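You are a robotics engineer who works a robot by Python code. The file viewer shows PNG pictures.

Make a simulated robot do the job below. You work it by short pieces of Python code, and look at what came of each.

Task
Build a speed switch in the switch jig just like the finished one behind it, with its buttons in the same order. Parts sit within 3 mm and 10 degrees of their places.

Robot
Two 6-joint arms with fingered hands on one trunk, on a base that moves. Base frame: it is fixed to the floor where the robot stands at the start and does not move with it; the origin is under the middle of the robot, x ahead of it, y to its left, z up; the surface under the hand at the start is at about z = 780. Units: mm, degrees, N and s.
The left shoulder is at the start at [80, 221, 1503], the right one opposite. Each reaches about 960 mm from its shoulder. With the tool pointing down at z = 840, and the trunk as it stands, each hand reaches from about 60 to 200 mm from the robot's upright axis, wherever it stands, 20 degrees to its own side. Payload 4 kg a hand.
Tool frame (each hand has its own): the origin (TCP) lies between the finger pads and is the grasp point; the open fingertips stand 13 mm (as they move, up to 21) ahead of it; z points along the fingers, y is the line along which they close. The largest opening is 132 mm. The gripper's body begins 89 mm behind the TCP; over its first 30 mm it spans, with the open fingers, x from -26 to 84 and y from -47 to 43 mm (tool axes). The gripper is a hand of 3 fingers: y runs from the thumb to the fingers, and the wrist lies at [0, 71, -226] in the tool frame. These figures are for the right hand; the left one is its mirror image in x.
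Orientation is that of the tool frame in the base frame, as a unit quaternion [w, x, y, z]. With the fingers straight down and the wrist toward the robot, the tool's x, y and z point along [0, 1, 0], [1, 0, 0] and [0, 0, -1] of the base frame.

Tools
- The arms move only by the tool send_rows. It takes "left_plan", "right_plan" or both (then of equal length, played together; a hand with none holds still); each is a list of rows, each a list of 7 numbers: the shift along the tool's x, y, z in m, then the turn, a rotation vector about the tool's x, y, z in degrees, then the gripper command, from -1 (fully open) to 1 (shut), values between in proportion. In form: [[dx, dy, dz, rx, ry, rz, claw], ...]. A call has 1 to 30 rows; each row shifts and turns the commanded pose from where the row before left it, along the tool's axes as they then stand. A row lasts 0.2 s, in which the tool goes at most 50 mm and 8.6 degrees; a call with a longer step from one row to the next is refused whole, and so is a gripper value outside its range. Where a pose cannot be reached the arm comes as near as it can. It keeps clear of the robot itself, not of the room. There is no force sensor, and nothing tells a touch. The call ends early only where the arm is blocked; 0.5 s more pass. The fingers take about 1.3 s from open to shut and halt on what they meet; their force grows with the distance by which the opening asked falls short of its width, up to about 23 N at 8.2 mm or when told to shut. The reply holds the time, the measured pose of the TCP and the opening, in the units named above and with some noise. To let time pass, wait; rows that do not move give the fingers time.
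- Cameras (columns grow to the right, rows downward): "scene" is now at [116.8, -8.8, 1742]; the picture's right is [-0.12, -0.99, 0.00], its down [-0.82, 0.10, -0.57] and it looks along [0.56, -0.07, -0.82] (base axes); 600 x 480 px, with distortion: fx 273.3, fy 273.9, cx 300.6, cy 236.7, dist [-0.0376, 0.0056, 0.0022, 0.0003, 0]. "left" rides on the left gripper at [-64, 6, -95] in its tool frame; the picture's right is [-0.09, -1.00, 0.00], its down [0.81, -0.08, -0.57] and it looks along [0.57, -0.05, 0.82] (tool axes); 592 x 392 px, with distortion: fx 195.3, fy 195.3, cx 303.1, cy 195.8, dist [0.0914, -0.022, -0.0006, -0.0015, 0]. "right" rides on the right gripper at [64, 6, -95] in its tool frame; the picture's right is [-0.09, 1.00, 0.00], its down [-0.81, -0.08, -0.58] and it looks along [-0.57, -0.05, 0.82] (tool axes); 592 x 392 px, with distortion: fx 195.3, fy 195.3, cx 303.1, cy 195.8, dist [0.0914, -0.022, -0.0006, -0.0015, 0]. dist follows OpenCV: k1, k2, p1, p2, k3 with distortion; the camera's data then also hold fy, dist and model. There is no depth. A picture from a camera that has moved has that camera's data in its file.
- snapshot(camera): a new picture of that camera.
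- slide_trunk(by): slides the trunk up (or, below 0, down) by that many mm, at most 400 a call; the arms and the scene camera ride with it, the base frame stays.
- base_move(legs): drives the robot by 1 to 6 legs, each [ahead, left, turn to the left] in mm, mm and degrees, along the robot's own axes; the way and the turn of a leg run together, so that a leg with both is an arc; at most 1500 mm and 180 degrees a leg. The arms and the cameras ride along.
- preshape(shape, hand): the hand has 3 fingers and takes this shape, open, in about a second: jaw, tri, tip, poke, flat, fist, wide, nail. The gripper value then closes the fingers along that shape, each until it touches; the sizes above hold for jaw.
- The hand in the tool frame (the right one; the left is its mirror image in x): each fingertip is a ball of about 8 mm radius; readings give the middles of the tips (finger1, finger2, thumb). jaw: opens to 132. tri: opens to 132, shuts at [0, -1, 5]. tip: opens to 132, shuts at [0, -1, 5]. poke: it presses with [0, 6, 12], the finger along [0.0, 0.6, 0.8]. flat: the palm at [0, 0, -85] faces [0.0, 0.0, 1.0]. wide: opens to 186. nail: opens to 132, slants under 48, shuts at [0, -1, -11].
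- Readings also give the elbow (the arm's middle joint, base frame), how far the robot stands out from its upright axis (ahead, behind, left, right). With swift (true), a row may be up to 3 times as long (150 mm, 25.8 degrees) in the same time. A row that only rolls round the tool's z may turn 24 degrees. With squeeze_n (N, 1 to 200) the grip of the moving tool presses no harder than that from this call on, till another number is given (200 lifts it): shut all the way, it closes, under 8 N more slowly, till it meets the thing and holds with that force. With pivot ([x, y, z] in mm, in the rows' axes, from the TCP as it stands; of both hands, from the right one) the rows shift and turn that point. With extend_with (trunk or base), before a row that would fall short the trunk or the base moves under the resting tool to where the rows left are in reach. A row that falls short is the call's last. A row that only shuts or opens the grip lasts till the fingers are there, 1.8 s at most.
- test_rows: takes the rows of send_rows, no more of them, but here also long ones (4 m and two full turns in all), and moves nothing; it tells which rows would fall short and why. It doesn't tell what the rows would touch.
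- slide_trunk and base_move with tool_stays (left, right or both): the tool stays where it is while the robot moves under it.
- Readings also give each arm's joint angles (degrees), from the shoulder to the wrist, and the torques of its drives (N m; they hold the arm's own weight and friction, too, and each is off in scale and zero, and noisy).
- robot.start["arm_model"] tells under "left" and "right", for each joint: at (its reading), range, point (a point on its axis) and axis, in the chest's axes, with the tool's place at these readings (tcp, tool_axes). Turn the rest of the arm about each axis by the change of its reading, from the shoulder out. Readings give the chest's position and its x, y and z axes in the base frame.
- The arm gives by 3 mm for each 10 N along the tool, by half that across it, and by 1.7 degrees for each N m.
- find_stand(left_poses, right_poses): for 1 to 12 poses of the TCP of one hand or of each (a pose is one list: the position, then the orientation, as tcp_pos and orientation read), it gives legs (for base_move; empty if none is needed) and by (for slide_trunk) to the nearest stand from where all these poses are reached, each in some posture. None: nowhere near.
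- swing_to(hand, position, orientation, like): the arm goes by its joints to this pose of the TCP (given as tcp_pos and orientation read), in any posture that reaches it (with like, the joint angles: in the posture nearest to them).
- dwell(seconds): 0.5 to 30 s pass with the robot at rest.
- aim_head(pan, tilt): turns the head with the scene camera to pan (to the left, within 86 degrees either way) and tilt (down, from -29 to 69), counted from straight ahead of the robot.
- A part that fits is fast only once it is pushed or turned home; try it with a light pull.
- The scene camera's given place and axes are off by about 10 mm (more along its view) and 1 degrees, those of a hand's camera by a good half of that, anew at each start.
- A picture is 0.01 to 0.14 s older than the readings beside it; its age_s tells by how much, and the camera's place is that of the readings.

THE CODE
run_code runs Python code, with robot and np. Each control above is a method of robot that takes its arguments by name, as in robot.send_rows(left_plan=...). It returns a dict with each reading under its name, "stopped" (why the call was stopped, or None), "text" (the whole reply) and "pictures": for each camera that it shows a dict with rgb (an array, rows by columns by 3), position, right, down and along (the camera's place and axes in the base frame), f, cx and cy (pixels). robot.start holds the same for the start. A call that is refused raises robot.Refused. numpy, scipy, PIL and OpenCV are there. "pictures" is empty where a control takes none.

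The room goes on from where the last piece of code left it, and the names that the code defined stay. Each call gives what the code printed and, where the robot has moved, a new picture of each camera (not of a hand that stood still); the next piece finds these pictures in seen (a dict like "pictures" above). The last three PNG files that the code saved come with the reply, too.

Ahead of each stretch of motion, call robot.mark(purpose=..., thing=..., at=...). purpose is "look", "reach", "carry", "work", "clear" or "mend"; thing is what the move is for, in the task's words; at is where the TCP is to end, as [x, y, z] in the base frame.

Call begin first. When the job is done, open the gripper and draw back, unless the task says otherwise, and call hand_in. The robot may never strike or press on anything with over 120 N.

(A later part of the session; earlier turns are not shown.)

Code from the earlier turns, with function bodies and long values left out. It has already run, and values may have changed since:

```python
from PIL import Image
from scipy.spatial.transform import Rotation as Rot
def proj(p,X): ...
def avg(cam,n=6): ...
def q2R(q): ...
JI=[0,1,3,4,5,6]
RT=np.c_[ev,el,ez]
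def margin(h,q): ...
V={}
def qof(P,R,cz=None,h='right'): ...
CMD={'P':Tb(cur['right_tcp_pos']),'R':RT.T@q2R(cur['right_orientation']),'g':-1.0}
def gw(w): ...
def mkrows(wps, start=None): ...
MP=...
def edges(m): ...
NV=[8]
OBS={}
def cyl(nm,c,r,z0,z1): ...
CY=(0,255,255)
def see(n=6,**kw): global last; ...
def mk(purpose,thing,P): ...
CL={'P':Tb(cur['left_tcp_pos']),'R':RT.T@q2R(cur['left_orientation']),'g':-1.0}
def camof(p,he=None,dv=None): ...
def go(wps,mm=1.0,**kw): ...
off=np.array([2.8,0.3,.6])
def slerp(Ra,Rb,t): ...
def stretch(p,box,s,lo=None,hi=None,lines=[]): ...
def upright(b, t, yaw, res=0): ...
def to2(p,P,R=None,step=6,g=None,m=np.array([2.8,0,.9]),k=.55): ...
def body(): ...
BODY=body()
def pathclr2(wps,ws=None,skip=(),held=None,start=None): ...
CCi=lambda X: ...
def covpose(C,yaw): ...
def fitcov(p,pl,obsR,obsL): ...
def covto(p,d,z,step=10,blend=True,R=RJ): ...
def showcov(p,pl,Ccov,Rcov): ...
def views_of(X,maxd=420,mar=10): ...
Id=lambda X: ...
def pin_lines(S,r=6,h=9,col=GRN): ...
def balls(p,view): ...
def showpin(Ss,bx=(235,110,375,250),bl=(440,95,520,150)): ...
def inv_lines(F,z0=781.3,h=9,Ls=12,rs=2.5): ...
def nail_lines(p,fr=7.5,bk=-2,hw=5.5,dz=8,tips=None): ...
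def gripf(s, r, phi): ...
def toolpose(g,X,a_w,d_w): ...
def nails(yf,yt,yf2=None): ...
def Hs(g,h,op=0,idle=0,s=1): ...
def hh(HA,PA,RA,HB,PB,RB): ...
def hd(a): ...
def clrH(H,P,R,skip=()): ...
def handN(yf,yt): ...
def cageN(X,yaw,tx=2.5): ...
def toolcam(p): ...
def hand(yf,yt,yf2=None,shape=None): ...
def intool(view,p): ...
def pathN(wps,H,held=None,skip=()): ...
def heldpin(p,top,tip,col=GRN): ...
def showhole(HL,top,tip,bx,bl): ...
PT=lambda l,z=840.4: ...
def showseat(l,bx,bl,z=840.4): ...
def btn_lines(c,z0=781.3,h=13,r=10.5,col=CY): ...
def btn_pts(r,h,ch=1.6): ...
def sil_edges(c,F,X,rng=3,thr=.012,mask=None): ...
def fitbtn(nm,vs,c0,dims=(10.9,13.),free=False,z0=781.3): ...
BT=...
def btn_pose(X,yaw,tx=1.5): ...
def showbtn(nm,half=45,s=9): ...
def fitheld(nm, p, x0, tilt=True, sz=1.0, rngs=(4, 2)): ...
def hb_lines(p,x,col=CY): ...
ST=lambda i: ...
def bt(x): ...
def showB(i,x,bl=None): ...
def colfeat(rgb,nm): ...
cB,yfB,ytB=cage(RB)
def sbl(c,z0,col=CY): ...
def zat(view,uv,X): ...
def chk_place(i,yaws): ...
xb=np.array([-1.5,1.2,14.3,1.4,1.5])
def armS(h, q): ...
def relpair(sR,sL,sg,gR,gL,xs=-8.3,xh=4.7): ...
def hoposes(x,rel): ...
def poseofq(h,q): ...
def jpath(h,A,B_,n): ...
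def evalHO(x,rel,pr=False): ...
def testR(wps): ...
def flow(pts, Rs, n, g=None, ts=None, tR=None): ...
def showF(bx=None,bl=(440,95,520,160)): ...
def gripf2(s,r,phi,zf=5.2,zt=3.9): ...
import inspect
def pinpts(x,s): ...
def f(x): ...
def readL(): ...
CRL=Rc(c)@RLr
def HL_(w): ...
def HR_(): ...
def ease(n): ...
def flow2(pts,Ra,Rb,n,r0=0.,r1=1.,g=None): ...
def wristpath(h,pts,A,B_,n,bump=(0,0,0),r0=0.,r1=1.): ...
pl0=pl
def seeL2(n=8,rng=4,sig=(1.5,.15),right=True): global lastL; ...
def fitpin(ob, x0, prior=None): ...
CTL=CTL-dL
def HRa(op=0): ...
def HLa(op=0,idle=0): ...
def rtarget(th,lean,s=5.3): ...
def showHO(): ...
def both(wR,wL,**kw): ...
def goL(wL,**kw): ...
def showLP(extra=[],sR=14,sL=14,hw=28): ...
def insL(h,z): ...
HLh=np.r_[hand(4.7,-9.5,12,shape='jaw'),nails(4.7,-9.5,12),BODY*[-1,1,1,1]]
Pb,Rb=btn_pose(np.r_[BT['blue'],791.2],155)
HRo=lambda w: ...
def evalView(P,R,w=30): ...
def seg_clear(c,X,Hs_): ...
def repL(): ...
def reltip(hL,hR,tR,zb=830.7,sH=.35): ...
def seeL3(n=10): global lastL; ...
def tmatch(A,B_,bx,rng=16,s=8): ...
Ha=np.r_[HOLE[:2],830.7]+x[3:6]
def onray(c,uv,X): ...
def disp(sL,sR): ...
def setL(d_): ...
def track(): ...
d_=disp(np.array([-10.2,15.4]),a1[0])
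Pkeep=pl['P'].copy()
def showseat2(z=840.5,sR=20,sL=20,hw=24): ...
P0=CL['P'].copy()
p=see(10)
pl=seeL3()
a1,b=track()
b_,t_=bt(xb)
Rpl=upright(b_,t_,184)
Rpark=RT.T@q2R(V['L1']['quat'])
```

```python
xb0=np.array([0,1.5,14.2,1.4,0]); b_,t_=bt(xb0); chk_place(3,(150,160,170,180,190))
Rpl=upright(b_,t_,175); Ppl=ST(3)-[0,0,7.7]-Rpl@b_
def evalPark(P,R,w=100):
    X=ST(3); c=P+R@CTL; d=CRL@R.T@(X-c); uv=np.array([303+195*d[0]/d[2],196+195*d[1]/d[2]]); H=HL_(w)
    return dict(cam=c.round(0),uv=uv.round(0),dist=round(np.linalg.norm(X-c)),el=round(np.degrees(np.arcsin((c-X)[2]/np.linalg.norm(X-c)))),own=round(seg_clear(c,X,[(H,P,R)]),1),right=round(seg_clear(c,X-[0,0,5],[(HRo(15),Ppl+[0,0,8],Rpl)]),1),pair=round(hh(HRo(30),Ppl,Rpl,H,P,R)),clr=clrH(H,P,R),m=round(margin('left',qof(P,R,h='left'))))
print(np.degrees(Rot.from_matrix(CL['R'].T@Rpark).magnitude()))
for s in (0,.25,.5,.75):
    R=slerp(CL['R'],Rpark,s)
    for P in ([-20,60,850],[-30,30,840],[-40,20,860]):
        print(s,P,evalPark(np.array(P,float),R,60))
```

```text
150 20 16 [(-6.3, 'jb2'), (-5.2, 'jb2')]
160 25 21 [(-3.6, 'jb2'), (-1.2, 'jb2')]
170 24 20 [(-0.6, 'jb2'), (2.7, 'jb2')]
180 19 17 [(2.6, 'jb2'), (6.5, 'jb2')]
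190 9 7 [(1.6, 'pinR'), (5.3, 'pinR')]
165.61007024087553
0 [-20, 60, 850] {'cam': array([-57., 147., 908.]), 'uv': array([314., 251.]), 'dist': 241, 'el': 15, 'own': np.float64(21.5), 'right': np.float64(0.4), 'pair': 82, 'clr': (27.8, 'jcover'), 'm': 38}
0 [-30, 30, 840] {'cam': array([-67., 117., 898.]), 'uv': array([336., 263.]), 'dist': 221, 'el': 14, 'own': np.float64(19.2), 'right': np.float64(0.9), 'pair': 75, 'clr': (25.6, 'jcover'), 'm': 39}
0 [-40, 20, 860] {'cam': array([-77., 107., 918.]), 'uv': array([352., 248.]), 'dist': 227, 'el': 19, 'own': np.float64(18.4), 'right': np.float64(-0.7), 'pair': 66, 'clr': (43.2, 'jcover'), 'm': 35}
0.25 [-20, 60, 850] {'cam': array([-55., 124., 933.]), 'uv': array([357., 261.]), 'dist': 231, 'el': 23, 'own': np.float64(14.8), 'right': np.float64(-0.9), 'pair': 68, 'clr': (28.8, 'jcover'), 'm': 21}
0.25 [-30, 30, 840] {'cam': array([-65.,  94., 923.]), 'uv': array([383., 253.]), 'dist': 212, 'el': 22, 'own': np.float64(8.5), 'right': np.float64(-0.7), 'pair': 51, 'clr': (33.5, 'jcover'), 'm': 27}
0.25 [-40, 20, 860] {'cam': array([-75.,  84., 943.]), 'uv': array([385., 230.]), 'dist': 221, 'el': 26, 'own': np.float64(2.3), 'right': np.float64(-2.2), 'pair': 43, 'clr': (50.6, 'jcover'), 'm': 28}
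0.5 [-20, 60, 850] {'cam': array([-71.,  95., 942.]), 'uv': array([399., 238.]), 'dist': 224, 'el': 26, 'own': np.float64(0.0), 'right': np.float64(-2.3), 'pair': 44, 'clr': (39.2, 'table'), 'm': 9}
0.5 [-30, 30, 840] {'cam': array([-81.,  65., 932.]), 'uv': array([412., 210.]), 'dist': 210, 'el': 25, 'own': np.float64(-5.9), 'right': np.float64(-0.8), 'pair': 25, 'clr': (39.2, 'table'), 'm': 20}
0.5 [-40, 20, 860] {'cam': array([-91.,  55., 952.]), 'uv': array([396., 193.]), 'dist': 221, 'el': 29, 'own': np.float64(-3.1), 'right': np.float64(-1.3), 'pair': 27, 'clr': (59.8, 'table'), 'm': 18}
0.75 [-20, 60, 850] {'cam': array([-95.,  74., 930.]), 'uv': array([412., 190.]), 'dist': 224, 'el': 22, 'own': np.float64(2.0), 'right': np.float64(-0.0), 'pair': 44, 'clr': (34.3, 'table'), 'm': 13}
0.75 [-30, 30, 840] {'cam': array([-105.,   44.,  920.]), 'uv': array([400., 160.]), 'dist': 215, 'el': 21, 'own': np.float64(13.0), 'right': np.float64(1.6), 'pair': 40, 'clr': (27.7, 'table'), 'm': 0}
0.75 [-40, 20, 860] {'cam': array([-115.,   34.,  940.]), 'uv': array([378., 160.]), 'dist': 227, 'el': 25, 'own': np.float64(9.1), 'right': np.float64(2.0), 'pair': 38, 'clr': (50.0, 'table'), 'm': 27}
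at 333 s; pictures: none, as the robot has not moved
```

```python
n=18
Ph=Pb+[0,0,24]+off
wR=flow2([CMD['P'],[200,-145,872],[290,-130,882],[352,-60,862],Ph],CMD['R'],Rb,n,0,.85)
PLp=np.array([-40,45,842.])
wL=[(CL['P']+[0,0,6],None,None,6),(CL['P']+[-2,0,18],None,gw(10),14)]+flow2([CL['P']+[-2,0,18],[45,-45,880],[0,0,868],PLp],CL['R'],CL['R'],8,g=lambda t: gw(10+70*t))
rR,pR,eR=mkrows(wR); rL,pL,eL=mkrows(wL,CL); print(len(rR),len(rL))
print('R',' '.join('%d:%s'%clrH(HRo(30),P-off,R) for P,R in pR)); print([round(margin('right',qof(P,R))) for P,R in pR])
oL=np.array([2,0,-2.])
print('L',' '.join('%d:%s'%clrH(HL_((1-row[6])*66),P-oL,R) for row,(P,R) in zip(rL,pL))); print([round(margin('left',qof(P,R,h='left'))) for P,R in pL])
print('pair',[round(hh(HRo(30),P-off,R,HL_((1-row[6])*66),P2-oL,R2)) for row,(P,R),(P2,R2) in zip(rL,pR,pL)])
print(evalPark(PLp,CL['R'],80))
rL2=rL+[[0.]*6+[rL[-1][6]]]*(len(rR)-len(rL))
print(robot.test_rows(left_plan=rL2,right_plan=rR)['text'][:200])
```

```text
18 10
R 34:holder 40:holder 49:holder 51:samplebtn 50:ped 49:ped 47:ped 44:sample 37:sample 28:sample 24:sample 32:sample 39:sample 43:wall 38:wall 30:bblue 21:bblue 15:bblue
[26, 26, 26, 26, 20, 10, 1, -8, 0, 7, 14, 21, 27, 33, 37, 39, 41, 42]
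L 1:pinR 14:pinR 13:jps3 17:jps3 14:jb2 19:jb1 23:jcover 25:jcover 27:jcover 33:jcover
[45, 43, 40, 38, 36, 36, 36, 36, 37, 38]
pair [55, 63, 78, 104, 139, 173, 198, 224, 250, 269]
{'cam': array([-77., 132., 900.]), 'uv': array([333., 264.]), 'dist': 239, 'el': 13, 'own': np.float64(19.7), 'right': np.float64(1.2), 'pair': 93, 'clr': (31.2, 'jcover'), 'm': 38}
right hand would fall short: row 8, 9, 10, 11, 12, 13, 14, 15, 16, 18 (row 8: joint 6 at its end (1 is at the shoulder); short by 16.0 mm and 4.0 degrees; another posture of the arm reaches the last p
at 333 s; pictures: scene
```

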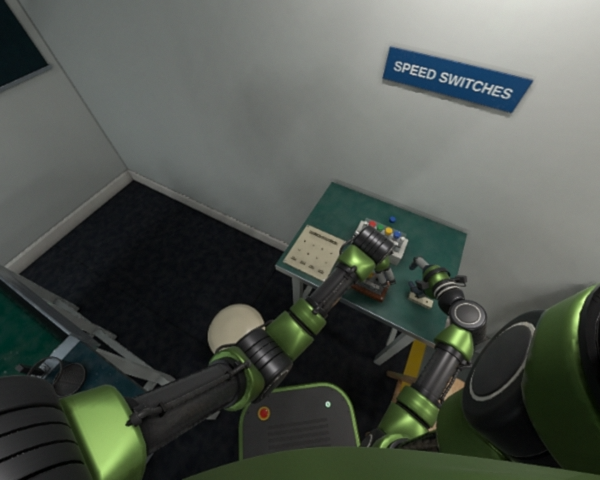

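```python
print(qof(CMD['P'],CMD['R'])[JI].round(0))
for yaw in list(range(225,360,15))+list(range(0,180,15)):
    P,R=btn_pose(np.r_[BT['blue'],791.2],yaw); q=qof(P,R)
    Rp=upright(b_,t_,yaw); Pp=ST(3)-[0,0,7.7]-Rp@b_; qp=qof(Pp,Rp)
    print(yaw,'pick',None if q is None else q[JI].round(0),round(margin('right',q)),clrH(HRo(30),P,R,('bblue','table')),'| place',None if qp is None else qp[JI].round(0),round(margin('right',qp)),clrH(np.r_[hand(15.5,-16.5),BODY],Pp,Rp,('jps3',)))
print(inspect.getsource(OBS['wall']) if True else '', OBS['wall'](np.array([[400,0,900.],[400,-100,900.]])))
```

```text
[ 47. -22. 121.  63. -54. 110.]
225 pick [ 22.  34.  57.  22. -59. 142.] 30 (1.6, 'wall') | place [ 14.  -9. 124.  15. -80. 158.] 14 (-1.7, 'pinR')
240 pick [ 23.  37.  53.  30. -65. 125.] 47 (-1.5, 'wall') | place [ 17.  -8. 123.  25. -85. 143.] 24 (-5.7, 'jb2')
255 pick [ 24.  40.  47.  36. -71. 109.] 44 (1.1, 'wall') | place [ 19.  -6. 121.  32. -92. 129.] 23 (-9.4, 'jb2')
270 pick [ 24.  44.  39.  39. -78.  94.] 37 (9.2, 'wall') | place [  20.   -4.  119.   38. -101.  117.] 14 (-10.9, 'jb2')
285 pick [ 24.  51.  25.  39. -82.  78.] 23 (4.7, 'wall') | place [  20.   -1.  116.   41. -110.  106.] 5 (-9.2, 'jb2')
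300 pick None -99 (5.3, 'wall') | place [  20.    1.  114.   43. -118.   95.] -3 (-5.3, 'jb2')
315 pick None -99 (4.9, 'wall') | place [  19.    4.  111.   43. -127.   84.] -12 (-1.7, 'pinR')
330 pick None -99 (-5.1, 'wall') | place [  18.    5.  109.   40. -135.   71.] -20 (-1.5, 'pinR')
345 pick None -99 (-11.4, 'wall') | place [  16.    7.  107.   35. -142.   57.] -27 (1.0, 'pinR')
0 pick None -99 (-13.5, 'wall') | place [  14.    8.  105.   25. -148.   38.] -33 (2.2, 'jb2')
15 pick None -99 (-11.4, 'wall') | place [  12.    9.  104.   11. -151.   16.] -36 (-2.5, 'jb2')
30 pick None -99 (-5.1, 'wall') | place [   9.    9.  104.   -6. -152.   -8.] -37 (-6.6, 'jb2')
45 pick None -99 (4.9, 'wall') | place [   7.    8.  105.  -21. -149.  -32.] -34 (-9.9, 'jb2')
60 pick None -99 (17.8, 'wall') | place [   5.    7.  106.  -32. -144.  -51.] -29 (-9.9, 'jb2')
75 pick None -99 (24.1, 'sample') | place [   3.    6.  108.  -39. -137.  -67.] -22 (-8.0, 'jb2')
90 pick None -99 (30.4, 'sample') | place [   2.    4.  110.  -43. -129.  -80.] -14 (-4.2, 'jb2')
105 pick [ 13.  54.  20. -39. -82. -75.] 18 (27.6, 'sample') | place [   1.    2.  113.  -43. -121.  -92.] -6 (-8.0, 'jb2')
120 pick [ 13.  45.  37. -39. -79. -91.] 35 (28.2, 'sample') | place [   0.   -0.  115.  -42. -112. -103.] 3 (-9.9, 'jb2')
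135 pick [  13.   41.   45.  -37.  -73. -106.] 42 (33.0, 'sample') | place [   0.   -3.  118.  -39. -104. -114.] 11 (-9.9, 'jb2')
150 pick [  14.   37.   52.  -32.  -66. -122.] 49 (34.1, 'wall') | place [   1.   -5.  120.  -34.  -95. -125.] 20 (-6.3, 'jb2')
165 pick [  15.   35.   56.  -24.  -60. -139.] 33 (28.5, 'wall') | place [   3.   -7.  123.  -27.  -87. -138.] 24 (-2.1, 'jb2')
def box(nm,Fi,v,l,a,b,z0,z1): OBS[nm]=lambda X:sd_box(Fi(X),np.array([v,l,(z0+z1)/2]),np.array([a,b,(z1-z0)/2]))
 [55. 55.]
at 333 s; pictures: none, as the robot has not moved
```

```python
n=28
pp=wristpath('right',[CMD['P'],[190,-145,882],[280,-120,905],[345,-50,880],Ph],(CMD['P'],CMD['R']),(Ph,Rb),n,r0=0.0,r1=.9,bump=(0,-12,0))
wR=[(P,R,None,50,20) for P,R in pp]; rR,pR,eR=mkrows(wR); print(len(rR))
print('R',' '.join('%d:%s'%clrH(HRo(30),P-off,R) for P,R in pR)); print([round(margin('right',qof(P,R))) for P,R in pR])
print('turn',[round(float(np.linalg.norm(r_[3:6])),1) for r_ in rR]); print('step',[round(float(np.linalg.norm(r_[:3])*1000)) for r_ in rR]); print('tilt',[round(float(np.degrees(np.arccos(-R[2,2])))) for P,R in pR])
pL2=pL+[pL[-1]]*(len(pR)-len(pL)); rL2=rL+[[0.]*6+[rL[-1][6]]]*(len(rR)-len(rL))
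print('pair',[round(hh(HRo(30),P-off,R,HL_((1-row[6])*66),P2-oL,R2)) for row,(P,R),(P2,R2) in zip(rL2,pR,pL2)])
print(robot.test_rows(left_plan=rL2,right_plan=rR)['text'][:200])
```

```text
28
R 31:holder 36:holder 44:holder 44:ped 41:sample 37:sample 33:sample 29:sample 26:sample 24:sample 27:sample 35:sample 39:sample 40:sample 36:sample 37:samplebtn 33:samplebtn 28:samplebtn 26:samplebtn 29:samplebtn 33:samplebtn 39:samplebtn 40:sample 40:sample 34:bblue 26:bblue 20:bblue 15:bblue
[25, 25, 24, 24, 24, 24, 25, 26, 27, 29, 30, 32, 34, 36, 38, 41, 42, 43, 43, 44, 45, 46, 47, 42, 42, 42, 42, 42]
turn [7.8, 9.1, 10.1, 11.0, 11.7, 12.3, 12.7, 13.1, 13.4, 13.6, 13.8, 13.9, 14.0, 14.1, 14.4, 14.6, 14.6, 14.6, 14.5, 14.2, 13.8, 13.5, 13.1, 12.5, 2.3, 2.4, 2.5, 2.6]
step [7, 8, 9, 10, 11, 11, 12, 13, 14, 15, 15, 15, 14, 13, 14, 15, 16, 16, 15, 13, 11, 11, 11, 11, 11, 10, 9, 8]
tilt [34, 35, 37, 40, 45, 50, 55, 60, 65, 70, 73, 76, 76, 76, 73, 70, 64, 58, 51, 43, 34, 26, 17, 9, 6, 4, 2, 2]
pair [57, 49, 49, 56, 72, 96, 121, 146, 171, 185, 185, 190, 195, 207, 224, 238, 243, 251, 261, 267, 265, 262, 260, 259, 264, 270, 277, 283]
every row is in reach
left fingertips at the last pose, as now bent (base frame): [[602.0, 95.0, 834.0], [609.0, 75.0, 845.0], [616.0, 88.0, 839.0]]
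right fingertips at the last pose, as now bent (bas
at 333 s; pictures: scene
```

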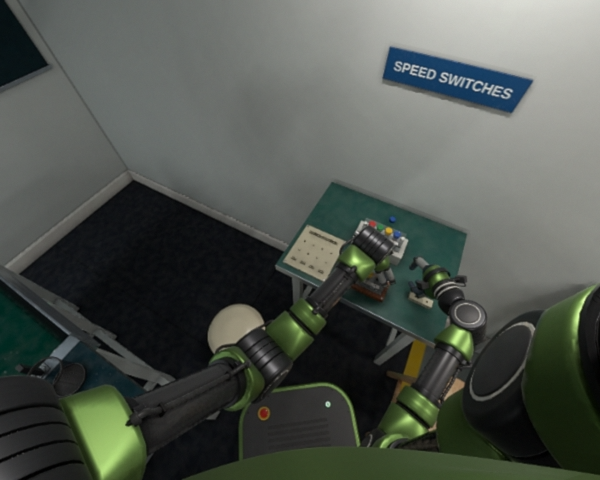

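```python
pp=wristpath('right',[CMD['P'],[188,-148,892],[280,-122,920],[345,-52,890],Ph],(CMD['P'],CMD['R']),(Ph,Rb),n,r0=0.0,r1=.9,bump=(0,-12,0))
wR=[(P,R,None,50,20) for P,R in pp]; rR,pR,eR=mkrows(wR); assert len(rR)==28
cl=[clrH(HRo(30),P-off,R) for P,R in pR]; print(' '.join('%d:%s'%c for c in cl)); assert min(c[0] for c in cl[:-3])>25
t=robot.test_rows(left_plan=rL2,right_plan=rR)['text']; assert t.startswith('every row'),t
mk('reach','blue button',Pb)
r=both(wR,wL,swift=True,squeeze_n=5)
p=see(8)
x_=fitbtn('blue',['R%d'%(NV[0]-1)],BT['blue'],dims=(10.8,13.7)); print(x_[:2]-BT['blue']); BT['blue']=x_[:2]; showbtn('blue')
```

```text
32:holder 38:holder 47:holder 49:sample 47:sample 43:sample 40:sample 36:sample 32:sample 30:sample 30:sample 37:sample 44:sample 45:sample 39:sample 40:samplebtn 35:samplebtn 34:samplebtn 31:samplebtn 33:samplebtn 37:samplebtn 42:samplebtn 43:sample 42:sample 36:bblue 27:bblue 20:bblue 15:bblue
t 339.6 stop None T [365.2 -17.8 817.6] rot [  0.4   1.6 -25.3] w 30.1 q [  15.1   35.    59.8  -28.4  -68.2 -130.4] chest 1342.6
t 339.6 stop None T [-40.1  42.3 842.5] rot [-28.7   7.7  34. ] w 81.3 q [ -42.4    4.6  106.3   -1.2  -77.4 -129.1] chest 1342.6
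 pnp n 32 med 0.09 dv [-0.08 -0.41 -0.72 -0.01 -0.01  0.02] sd [0.28 0.58 0.37]
  R191 tool [363.27 -16.9  818.34] cmd-tool [2.46 0.51 1.8 ] roterr [ 0.04  0.14 -0.15] tips [[12.2, 22.5, 6.2], [-12.4, 23.1, 5.1], [0.3, -24.0, 3.4]]
blue [360.99 -16.21  10.8   13.7 ] 78 0.19
[ 0.19 -0.51]
at 340 s; pictures: scene, right, left, a.png
```

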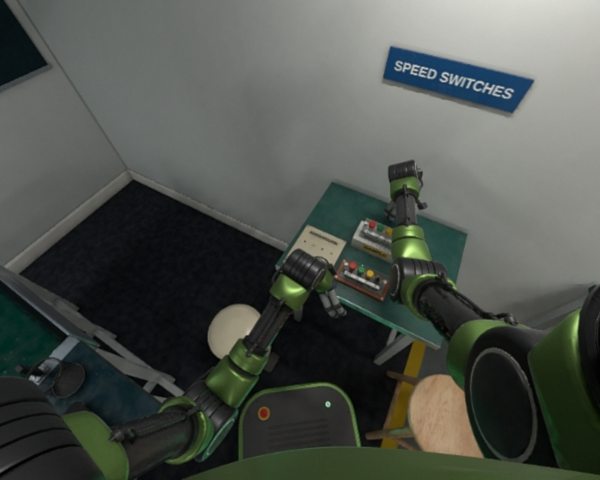

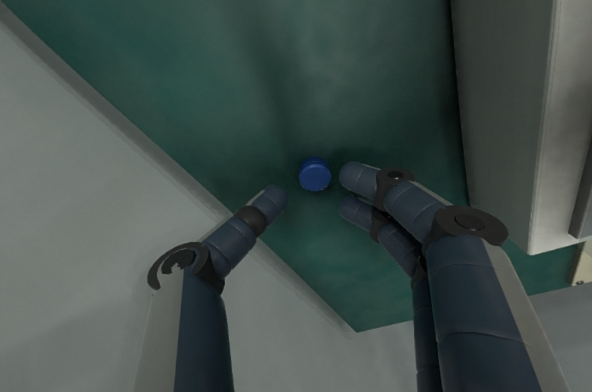

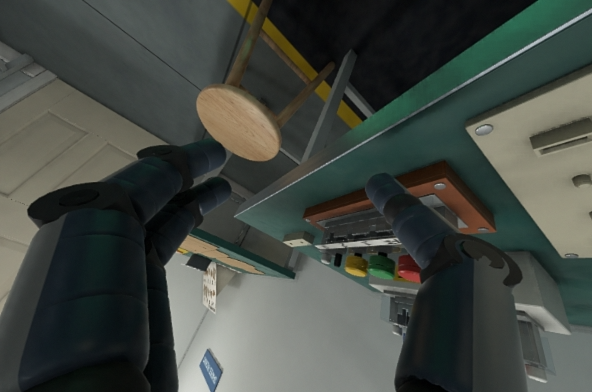

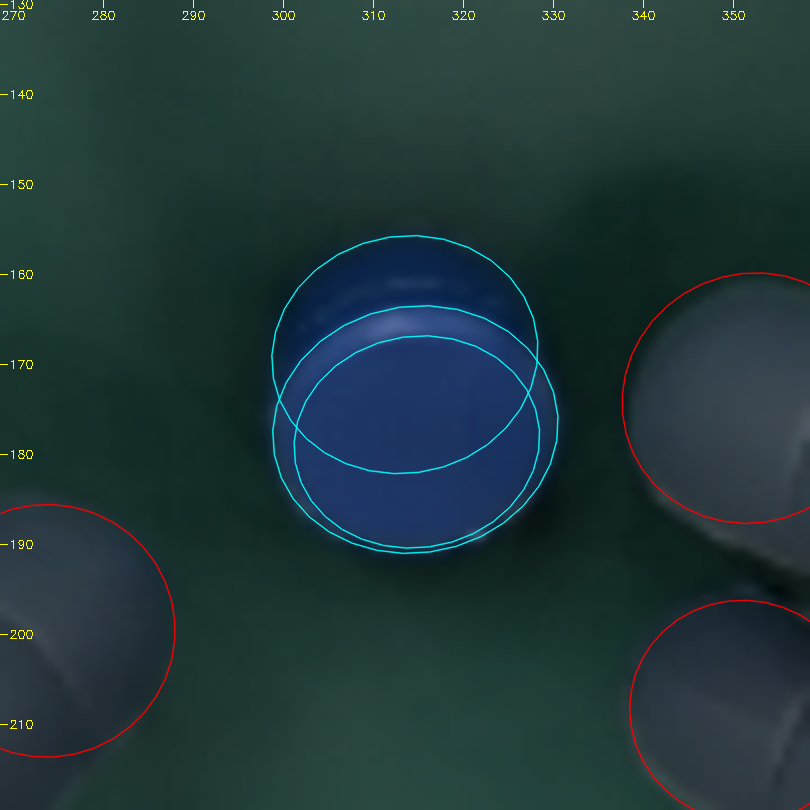

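```python
Pb,Rb=btn_pose(np.r_[BT['blue'],791.4],155)
w_=to2(p,Pb,Rb,8,m=np.array([2.6,.4,1.2]),k=.5)
r=go([(w_[0]+[0,0,5],w_[1],None,9),(w_[0],w_[1],gw(27),2.5)])
p=see(8)
x_=fitbtn('blue',['R%d'%(NV[0]-1)],BT['blue'],dims=(10.8,13.7)); showbtn('blue'); print('cage-button',p['P']+p['R']@cB-np.r_[x_[:2],791.2])
```

```text
t 340.7 stop None T [364.1 -18.5 794.7] rot [  0.4   1.6 -25.3] w 27.2 q [  15.1   35.1   55.8  -29.2  -64.7 -128.4] chest 1342.6
 pnp n 13 med 0.13 dv [-0.35 -0.19 -0.14  0.01  0.    0.02] sd [0.34 0.63 0.31]
  R192 tool [363.85 -18.43 795.22] cmd-tool [1.79 1.68 2.02] roterr [ 0.11  0.36 -0.36] tips [[11.8, 22.8, 5.3], [-11.4, 22.4, 4.8], [0.5, -23.1, 3.3]]
blue [362.2  -17.28  10.8   13.7 ] 82 0.4
cage-button [-0.48 -0.14 -0.31]
at 341 s; pictures: scene, right, a.png
```

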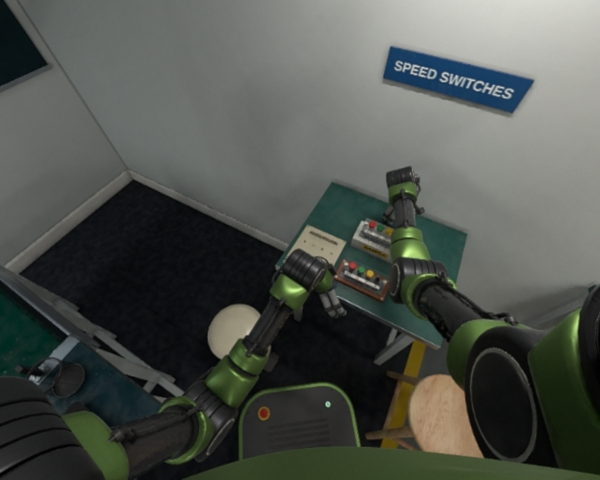

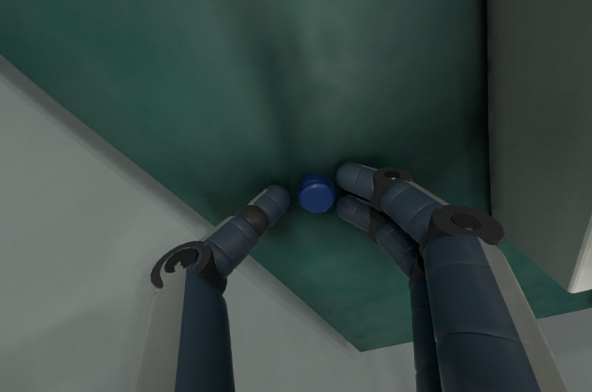

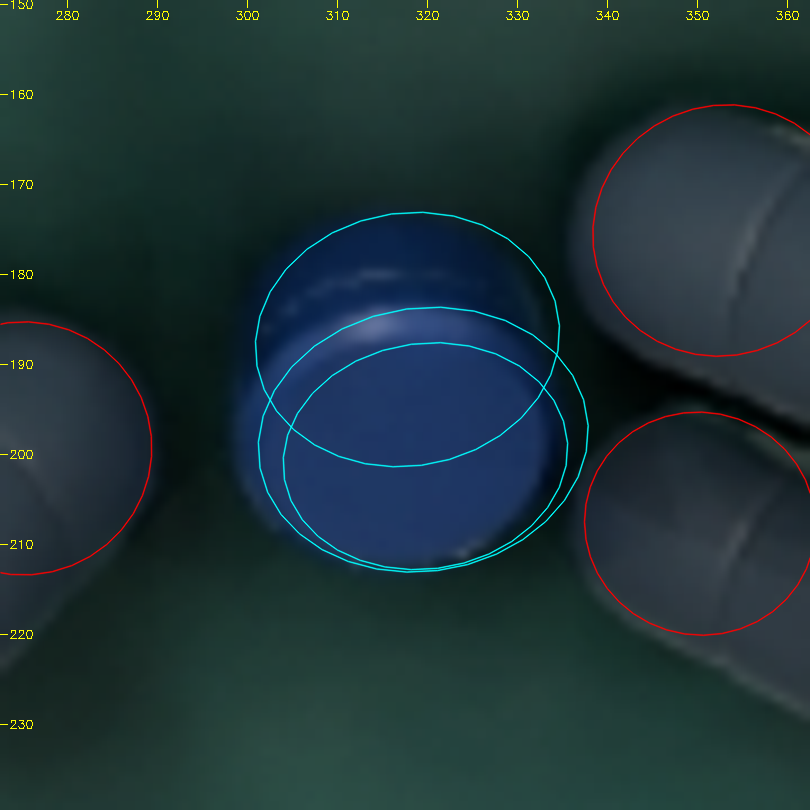

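```python
r=go([(None,None,gw(20)),(None,None,gw(11))],squeeze_n=5)
p=see(8)
Image.fromarray(stretch(p,(270,150,365,240),9,lo=0,hi=160,lines=hb_lines(p,xb0)+balls(p,p))).save('a.png')
```

```text
t 342.4 stop None T [364.1 -18.5 794.6] rot [  0.4   1.6 -25.3] w 19.0 q [  15.1   35.1   55.8  -29.2  -64.7 -128.4] chest 1342.6
 pnp n 10 med 0.14 dv [-0.31 -0.17 -0.14  0.    0.    0.02] sd [0.37 0.64 0.33]
  R193 tool [363.9  -18.33 795.13] cmd-tool [1.75 1.58 2.11] roterr [ 0.12  0.34 -0.37] tips [[11.3, 16.0, 3.7], [-12.6, 17.2, 5.6], [0.4, -15.7, 3.3]]
at 342 s; pictures: scene, right, a.png
```

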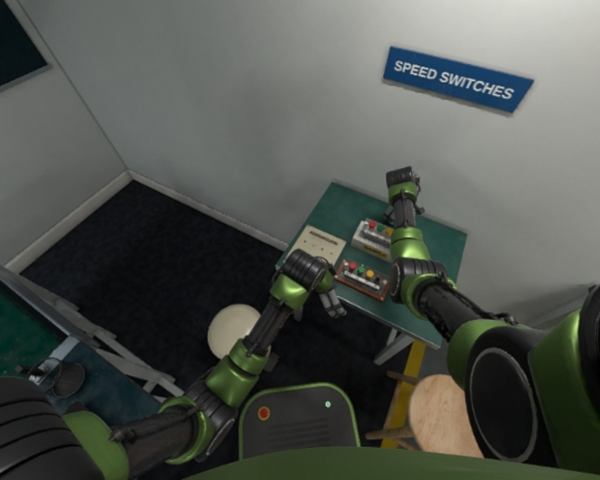

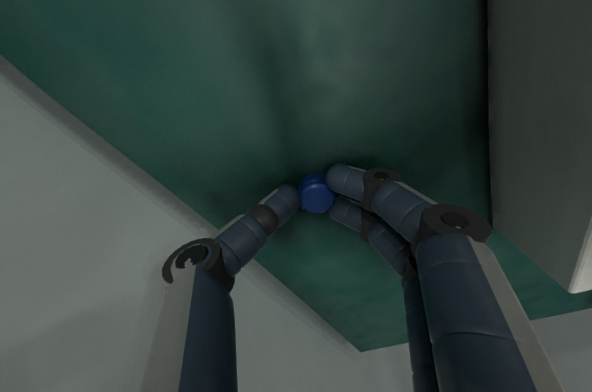

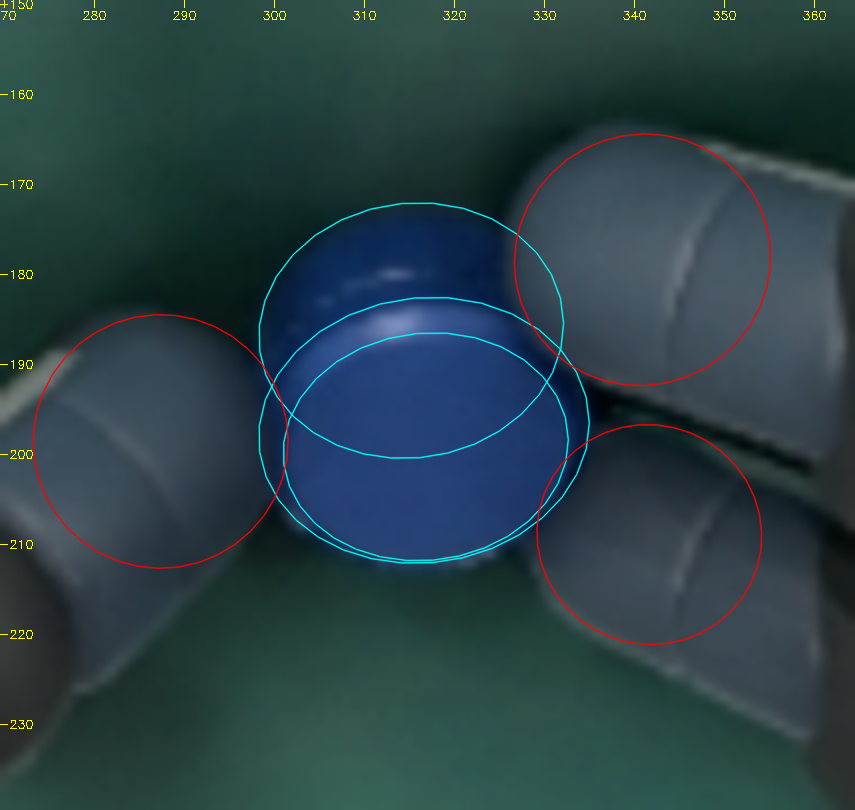

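```python
OBS.pop('bblue',None)
xb=np.array([-.3,1.3,14.0,1.4,0]); b_,t_=bt(xb); chk_place(3,(180,182,184,186))
Rpl=upright(b_,t_,183); Phov=ST(3)+[0,0,7]-Rpl@b_
heldB=np.array([np.r_[b_+[10.9*np.cos(a_),10.9*np.sin(a_),0],0] for a_ in np.linspace(0,6.28,12)])
P1=CMD['P']+[0,0,14]
wps=[(CMD['P']+[0,0,5],None,None,5),(P1,None,None,9)]+flow2([P1,P1+[-6,-2,70],[300,-26,930],[220,-34,936],[120,-42,915],[80,-44,888],Phov+off],CMD['R'],Rpl,20,.1,.9)
pathN(wps,HRo(15),heldB)
rR,_,_=mkrows(wps); print(robot.test_rows(right_plan=rR)['text'][:120])
pLn=(pl['P'],pl['R']); print('pair',min(hh(HRo(15),P-off,R,HL_(80),CL['P'],CL['R']) for P,R in mkrows(wps)[1]))
```

```text
180 19 17 [(2.9, 'jb2'), (6.7, 'jcover')]
182 17 15 [(3.5, 'pinR'), (6.7, 'jcover')]
184 15 14 [(2.9, 'pinR'), (6.7, 'jcover')]
186 13 12 [(2.4, 'pinR'), (6.5, 'pinR')]
22 clear 6:table 15:table 28:table 37:wall 38:wall 40:wall 44:wall 58:wall 55:samplebtn 45:samplebtn 33:samplebtn 31:samplebtn 31:samplebtn 30:samplebtn 35:samplebtn 49:samplebtn 59:jb2 47:jb2 36:jb2 26:jb2 16:jb2 7:jb2
 margin [44, 43, 42, 40, 39, 36, 32, 29, 26, 23, 21, 19, 17, 16, 15, 14, 13, 13, 13, 14, 14, 15]
 held 6:table 15:table 29:table 44:table 61:table 78:table 86:ped 76:sample 64:sample 52:samplebtn 37:samplebtn 31:samplebtn 32:samplebtn 32:samplebtn 43:samplebtn 57:sample 63:jb2 49:jb2 37:jb2 26:jb2 14:jb2 6:jb2
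every row is in reach
right fingertips at the last pose, as now bent (base frame): [[669.0, -46.0, 861.0], [676.0, -23.0
pair 105.02624266891854
at 342 s; pictures: scene
```

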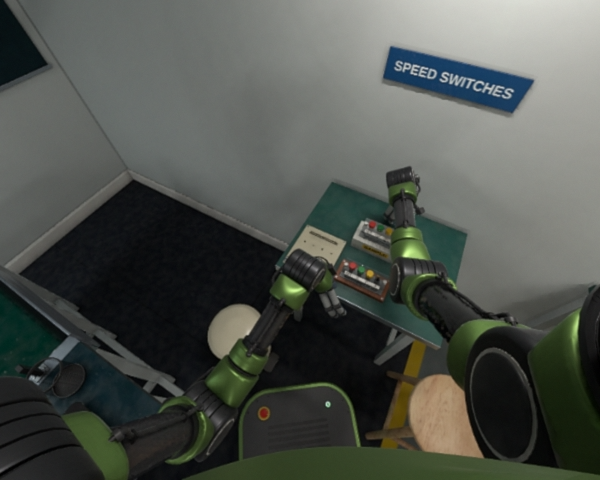

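```python
Rpl=upright(b_,t_,182); Phov=ST(3)+[0,0,7]-Rpl@b_
mk('carry','blue button',ST(3)-[0,0,7.7]-Rpl@b_)
p_grip=p
r=go([(CMD['P']+[0,0,5],None,None,5),(P1,None,None,9)])
q_=avg('right',3); m_=tmatch(p_grip,q_,(300,176,332,214),6); print(m_)
if np.abs(m_[0]).max()<1.5 and m_[1]>.85:
    r=go(flow2([P1,P1+[-6,-2,70],[300,-26,930],[220,-34,936],[120,-42,915],[80,-44,888],Phov+off],CMD['R'],Rpl,20,.1,.9))
p=see(8)
# the left hand now rests; fix its camera once against the jig and tray
pl=seeL2(n=10,rng=4,sig=(2.5,.15))
showB(3,xb)
EL=[(np.linspace(e[0][0],e[0][1],30),CY) for e in edges(MP) if e[2]!='ji']
Image.fromarray(stretch(pl,(280,100,592,350),4,lo=0,hi=200,lines=EL)).save('c.png')
```

```text
t 343.4 stop None T [365.2 -19.6 808.2] rot [  0.4   1.6 -25.3] w 17.7 q [  15.2   34.9   58.2  -28.6  -66.7 -129.7] chest 1342.6
(array([-0.12,  0.  ]), 0.924)
t 348.1 stop None T [ 78.8 -44.2 865.1] rot [-0.   1.4  1.8] w 16.1 q [   5.7   -8.7  126.7  -17.   -82.9 -155.7] chest 1342.6
 pnp n 231 med 0.13 dv [ 0.1   0.15  0.9   0.08 -0.    0.03] sd [0.19 0.1  0.15]
  R194 tool [ 77.02 -42.48 865.22] cmd-tool [ 3.28 -1.43  1.04] roterr [-0.08 -0.12 -0.18] tips [[12.2, 16.1, 5.1], [-12.6, 17.2, 5.6], [-0.5, -15.1, 2.7]]
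 pnpL n 161 med 0.13 dv [ 0.21 -1.37  3.17 -0.08  0.13  0.13] sd [0.22 0.24 0.52 0.06 0.1  0.05]
  L156 tool [-41.69  42.76 843.51] read [-40.18  42.61 842.6 ] cmd-tool [ 1.69  2.24 -1.51] roterr [-0.07  0.57  0.04] tips [[-11.6, 48.0, 6.6], [12.7, 46.9, 6.0], [0.5, -49.0, 4.7]]
bottom [ -0.47   1.71 851.25] axis [-0.  0.  1.]
at 348 s; pictures: scene, right, a.png, b.png, c.png
```

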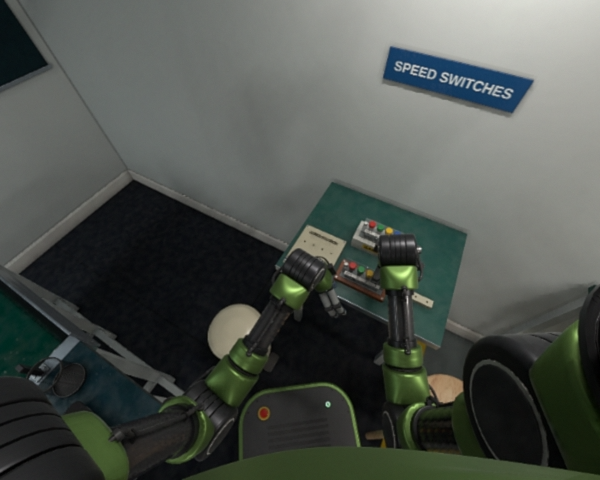

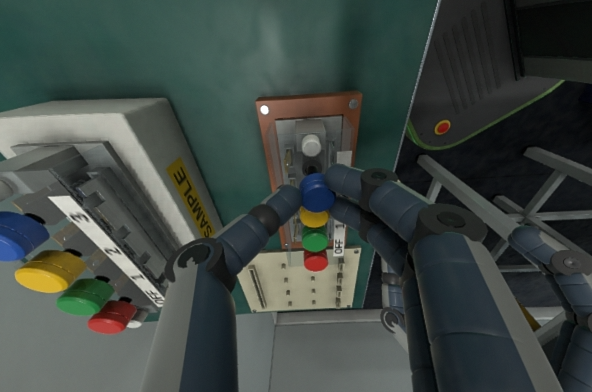

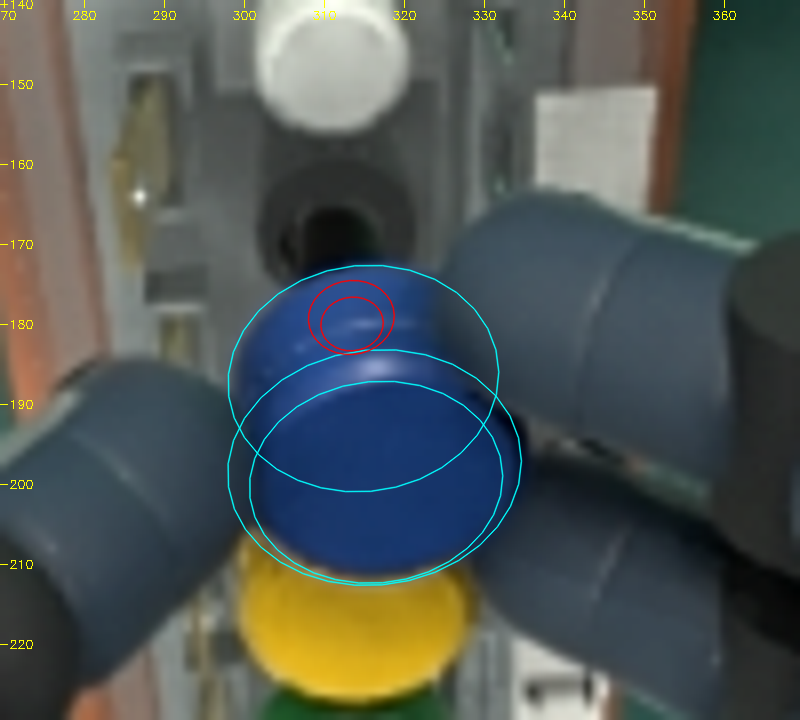

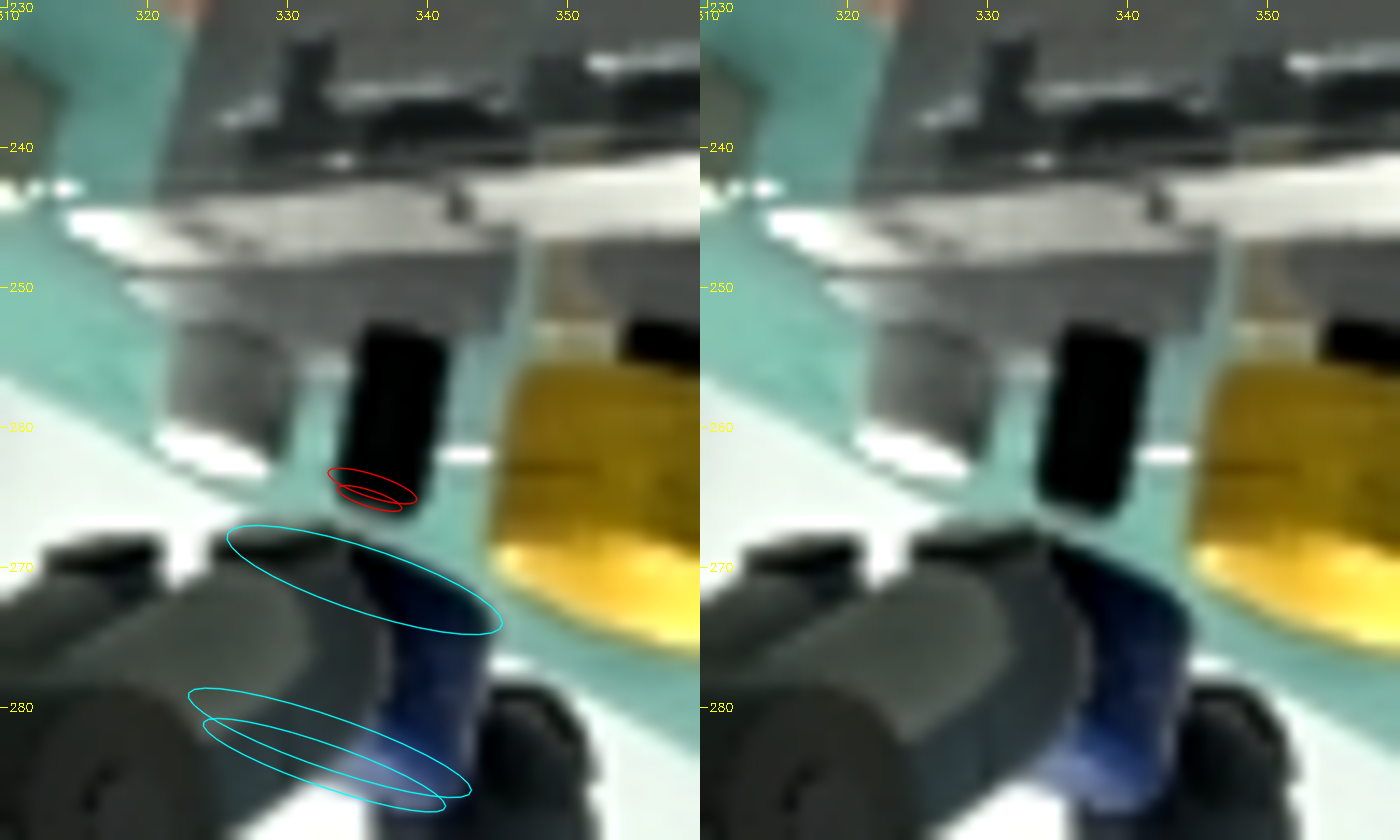

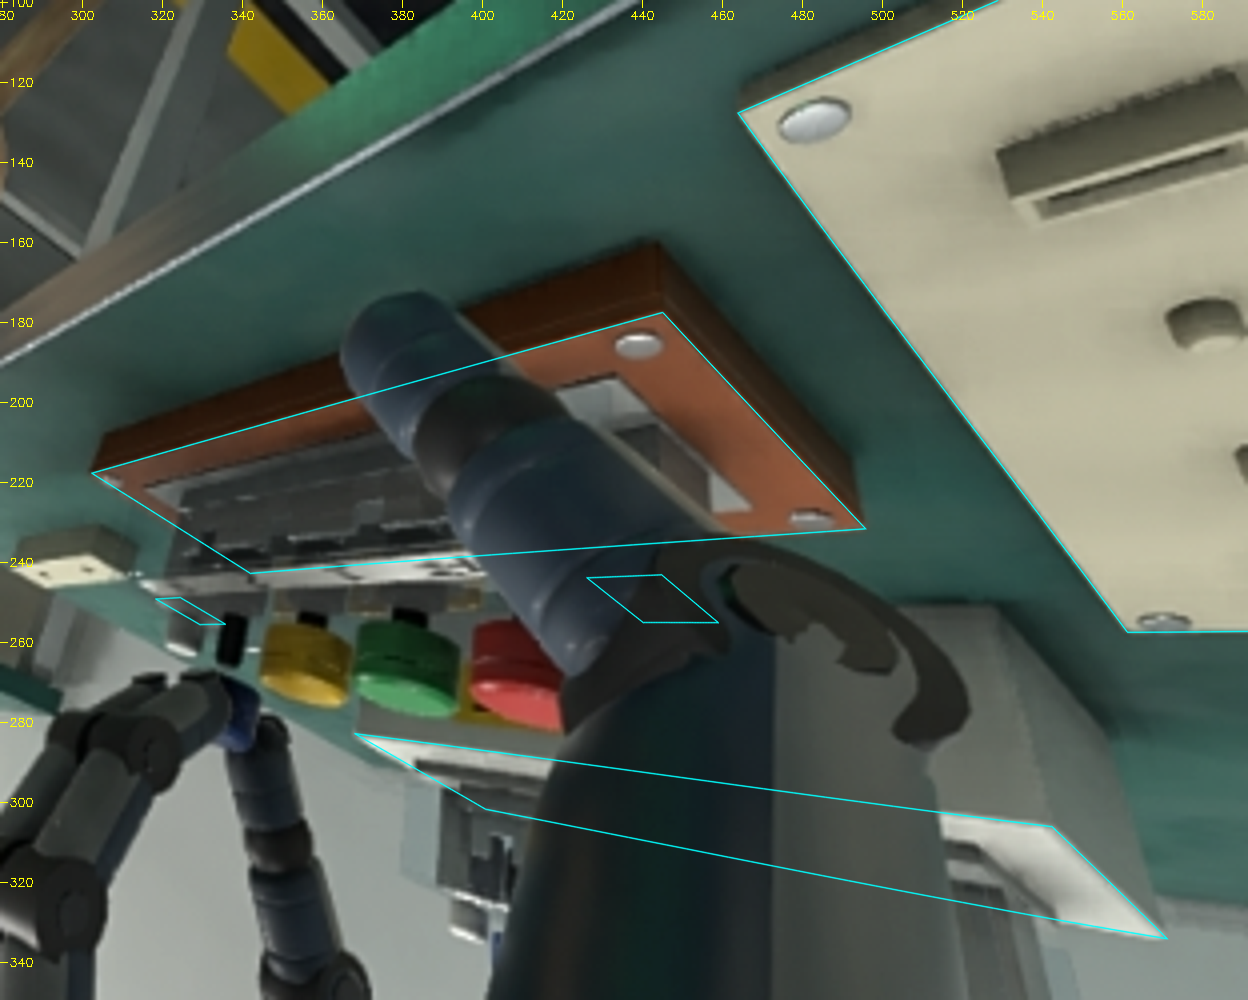

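```python
r=go([(CMD['P']+[.45,-1.3,-2.5],None,None,3),(CMD['P']+[.45,-1.3,-5.6],None,None,3.2)])
p=see(8); pl=seeL3(); showB(3,xb); print(tmatch(p_grip,p,(303,180,330,210),6))
```

```text
t 349.6 stop None T [ 79.3 -46.5 859. ] rot [-0.   1.4  1.8] w 16.1 q [   6.1   -9.1  126.   -16.9  -81.8 -155.7] chest 1342.6
 pnp n 222 med 0.12 dv [ 0.39  0.44 -1.04  0.12 -0.05  0.07] sd [0.19 0.09 0.15]
  R195 tool [ 78.03 -44.07 859.69] cmd-tool [ 2.72 -1.14  0.97] roterr [-0.06  0.01 -0.23] tips [[12.2, 16.1, 5.1], [-12.6, 17.2, 5.6], [-0.5, -15.1, 2.7]]
  L157 tool [-41.7   42.77 843.5 ] cmd-tool [ 1.7   2.23 -1.5 ] tips [[-11.6, 48.0, 6.6], [12.7, 46.9, 6.0], [0.5, -49.0, 4.7]]
bottom [  0.53   0.14 845.73] axis [0. 0. 1.]
(array([1.5, 0. ]), 0.616)
at 350 s; pictures: scene, right, a.png, b.png
```

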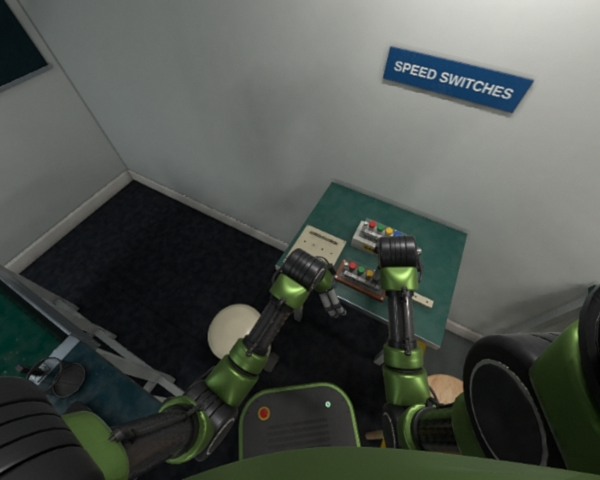

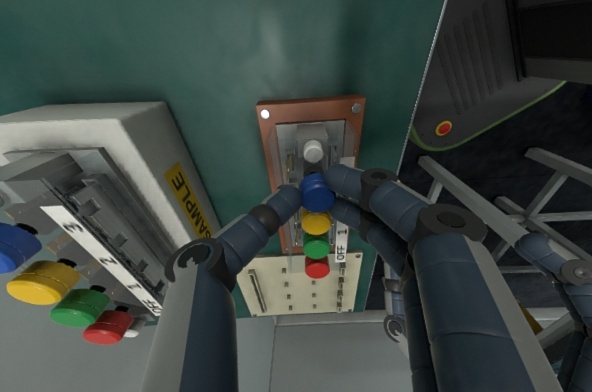

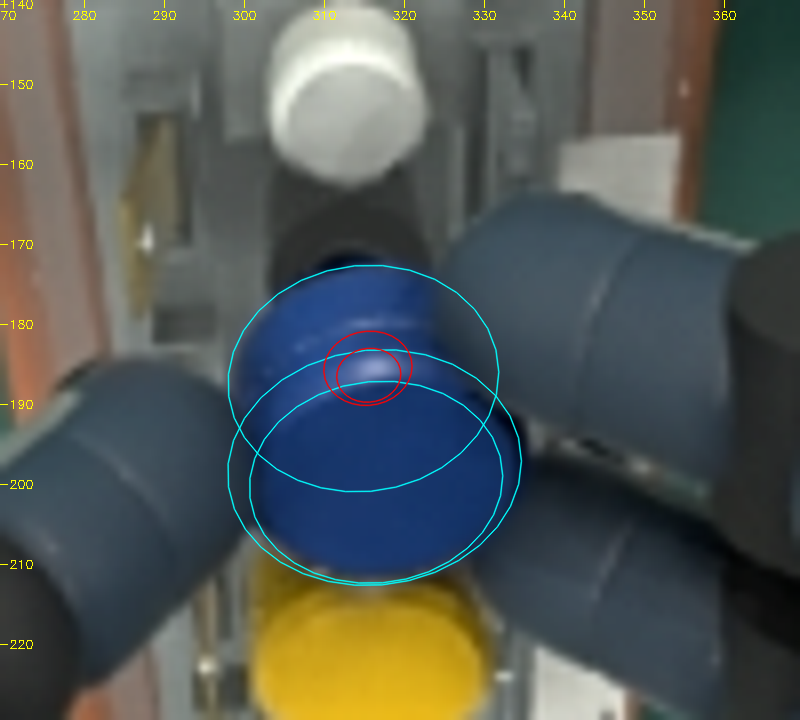

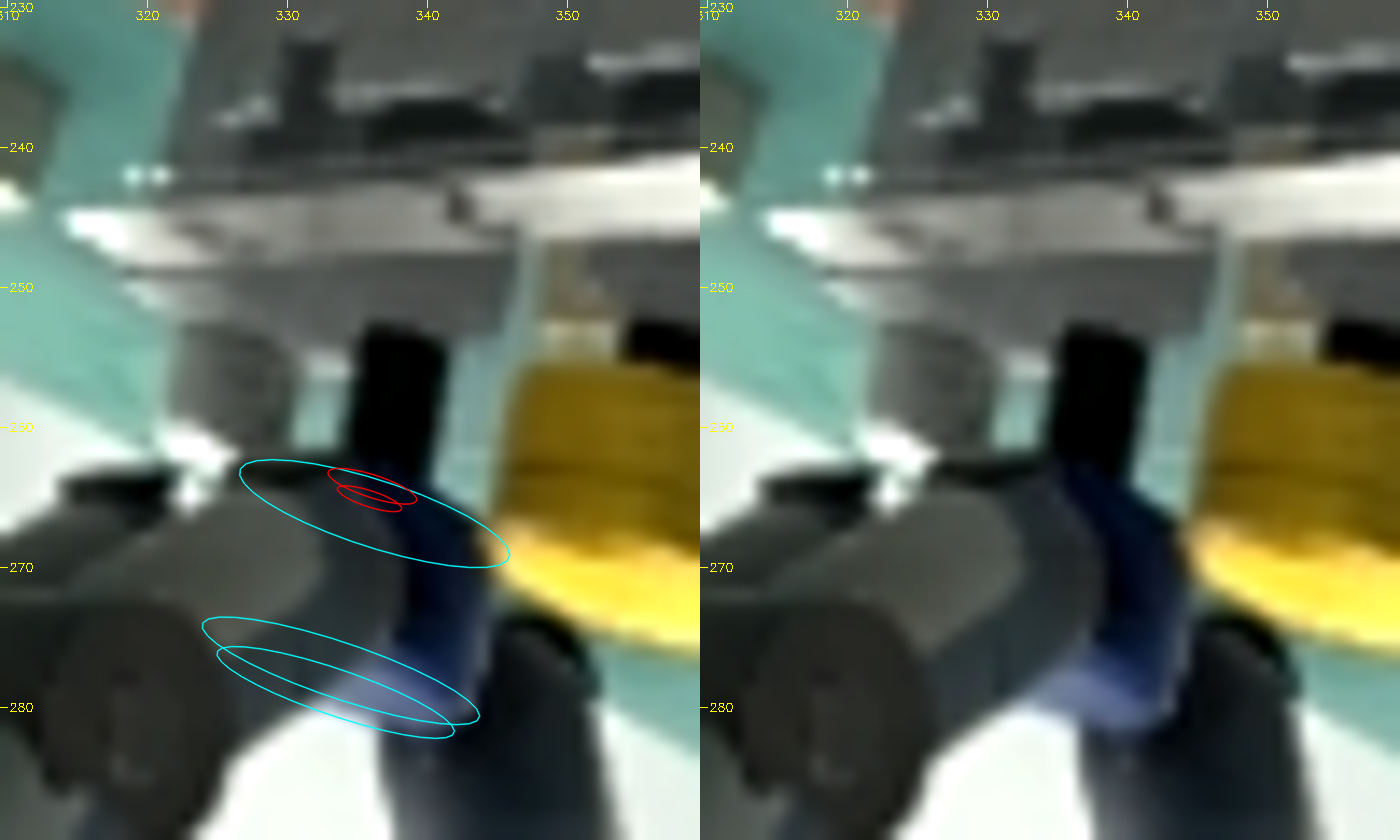

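```python
p_tip=p; pl_tip=pl
r=go([(CMD['P']+[-.2,.2,-4.5],None,None,1.5)])
p=see(8); pl=seeL3(); showB(3,xb)
print('button in hand',tmatch(p_tip,p,(303,176,330,208),6),'plunger',tmatch(pl_tip,pl,(328,233,348,246),4))
```

```text
t 350.6 stop None T [ 80.2 -47.6 855.4] rot [-0.   1.4  1.8] w 16.2 q [   6.3   -9.5  125.7  -16.8  -81.  -155.7] chest 1342.6
 pnp n 216 med 0.11 dv [-1.04 -0.71  0.68  0.06  0.02  0.01] sd [0.18 0.09 0.14]
  R196 tool [ 77.63 -45.69 855.58] cmd-tool [2.92 0.68 0.59] roterr [-0.01 -0.04 -0.19] tips [[11.6, 13.8, 3.4], [-12.3, 16.3, 5.5], [-0.9, -15.6, 4.3]]
  L158 tool [-41.7   42.77 843.5 ] cmd-tool [ 1.7   2.23 -1.5 ] tips [[-11.6, 48.0, 6.6], [12.7, 46.9, 6.0], [0.5, -49.0, 4.7]]
bottom [  0.15  -1.47 841.61] axis [-0.  0.  1.]
button in hand (array([-0.75,  0.12]), 0.964) plunger (array([-0.12,  0.  ]), 0.981)
at 351 s; pictures: scene, right, a.png, b.png
```

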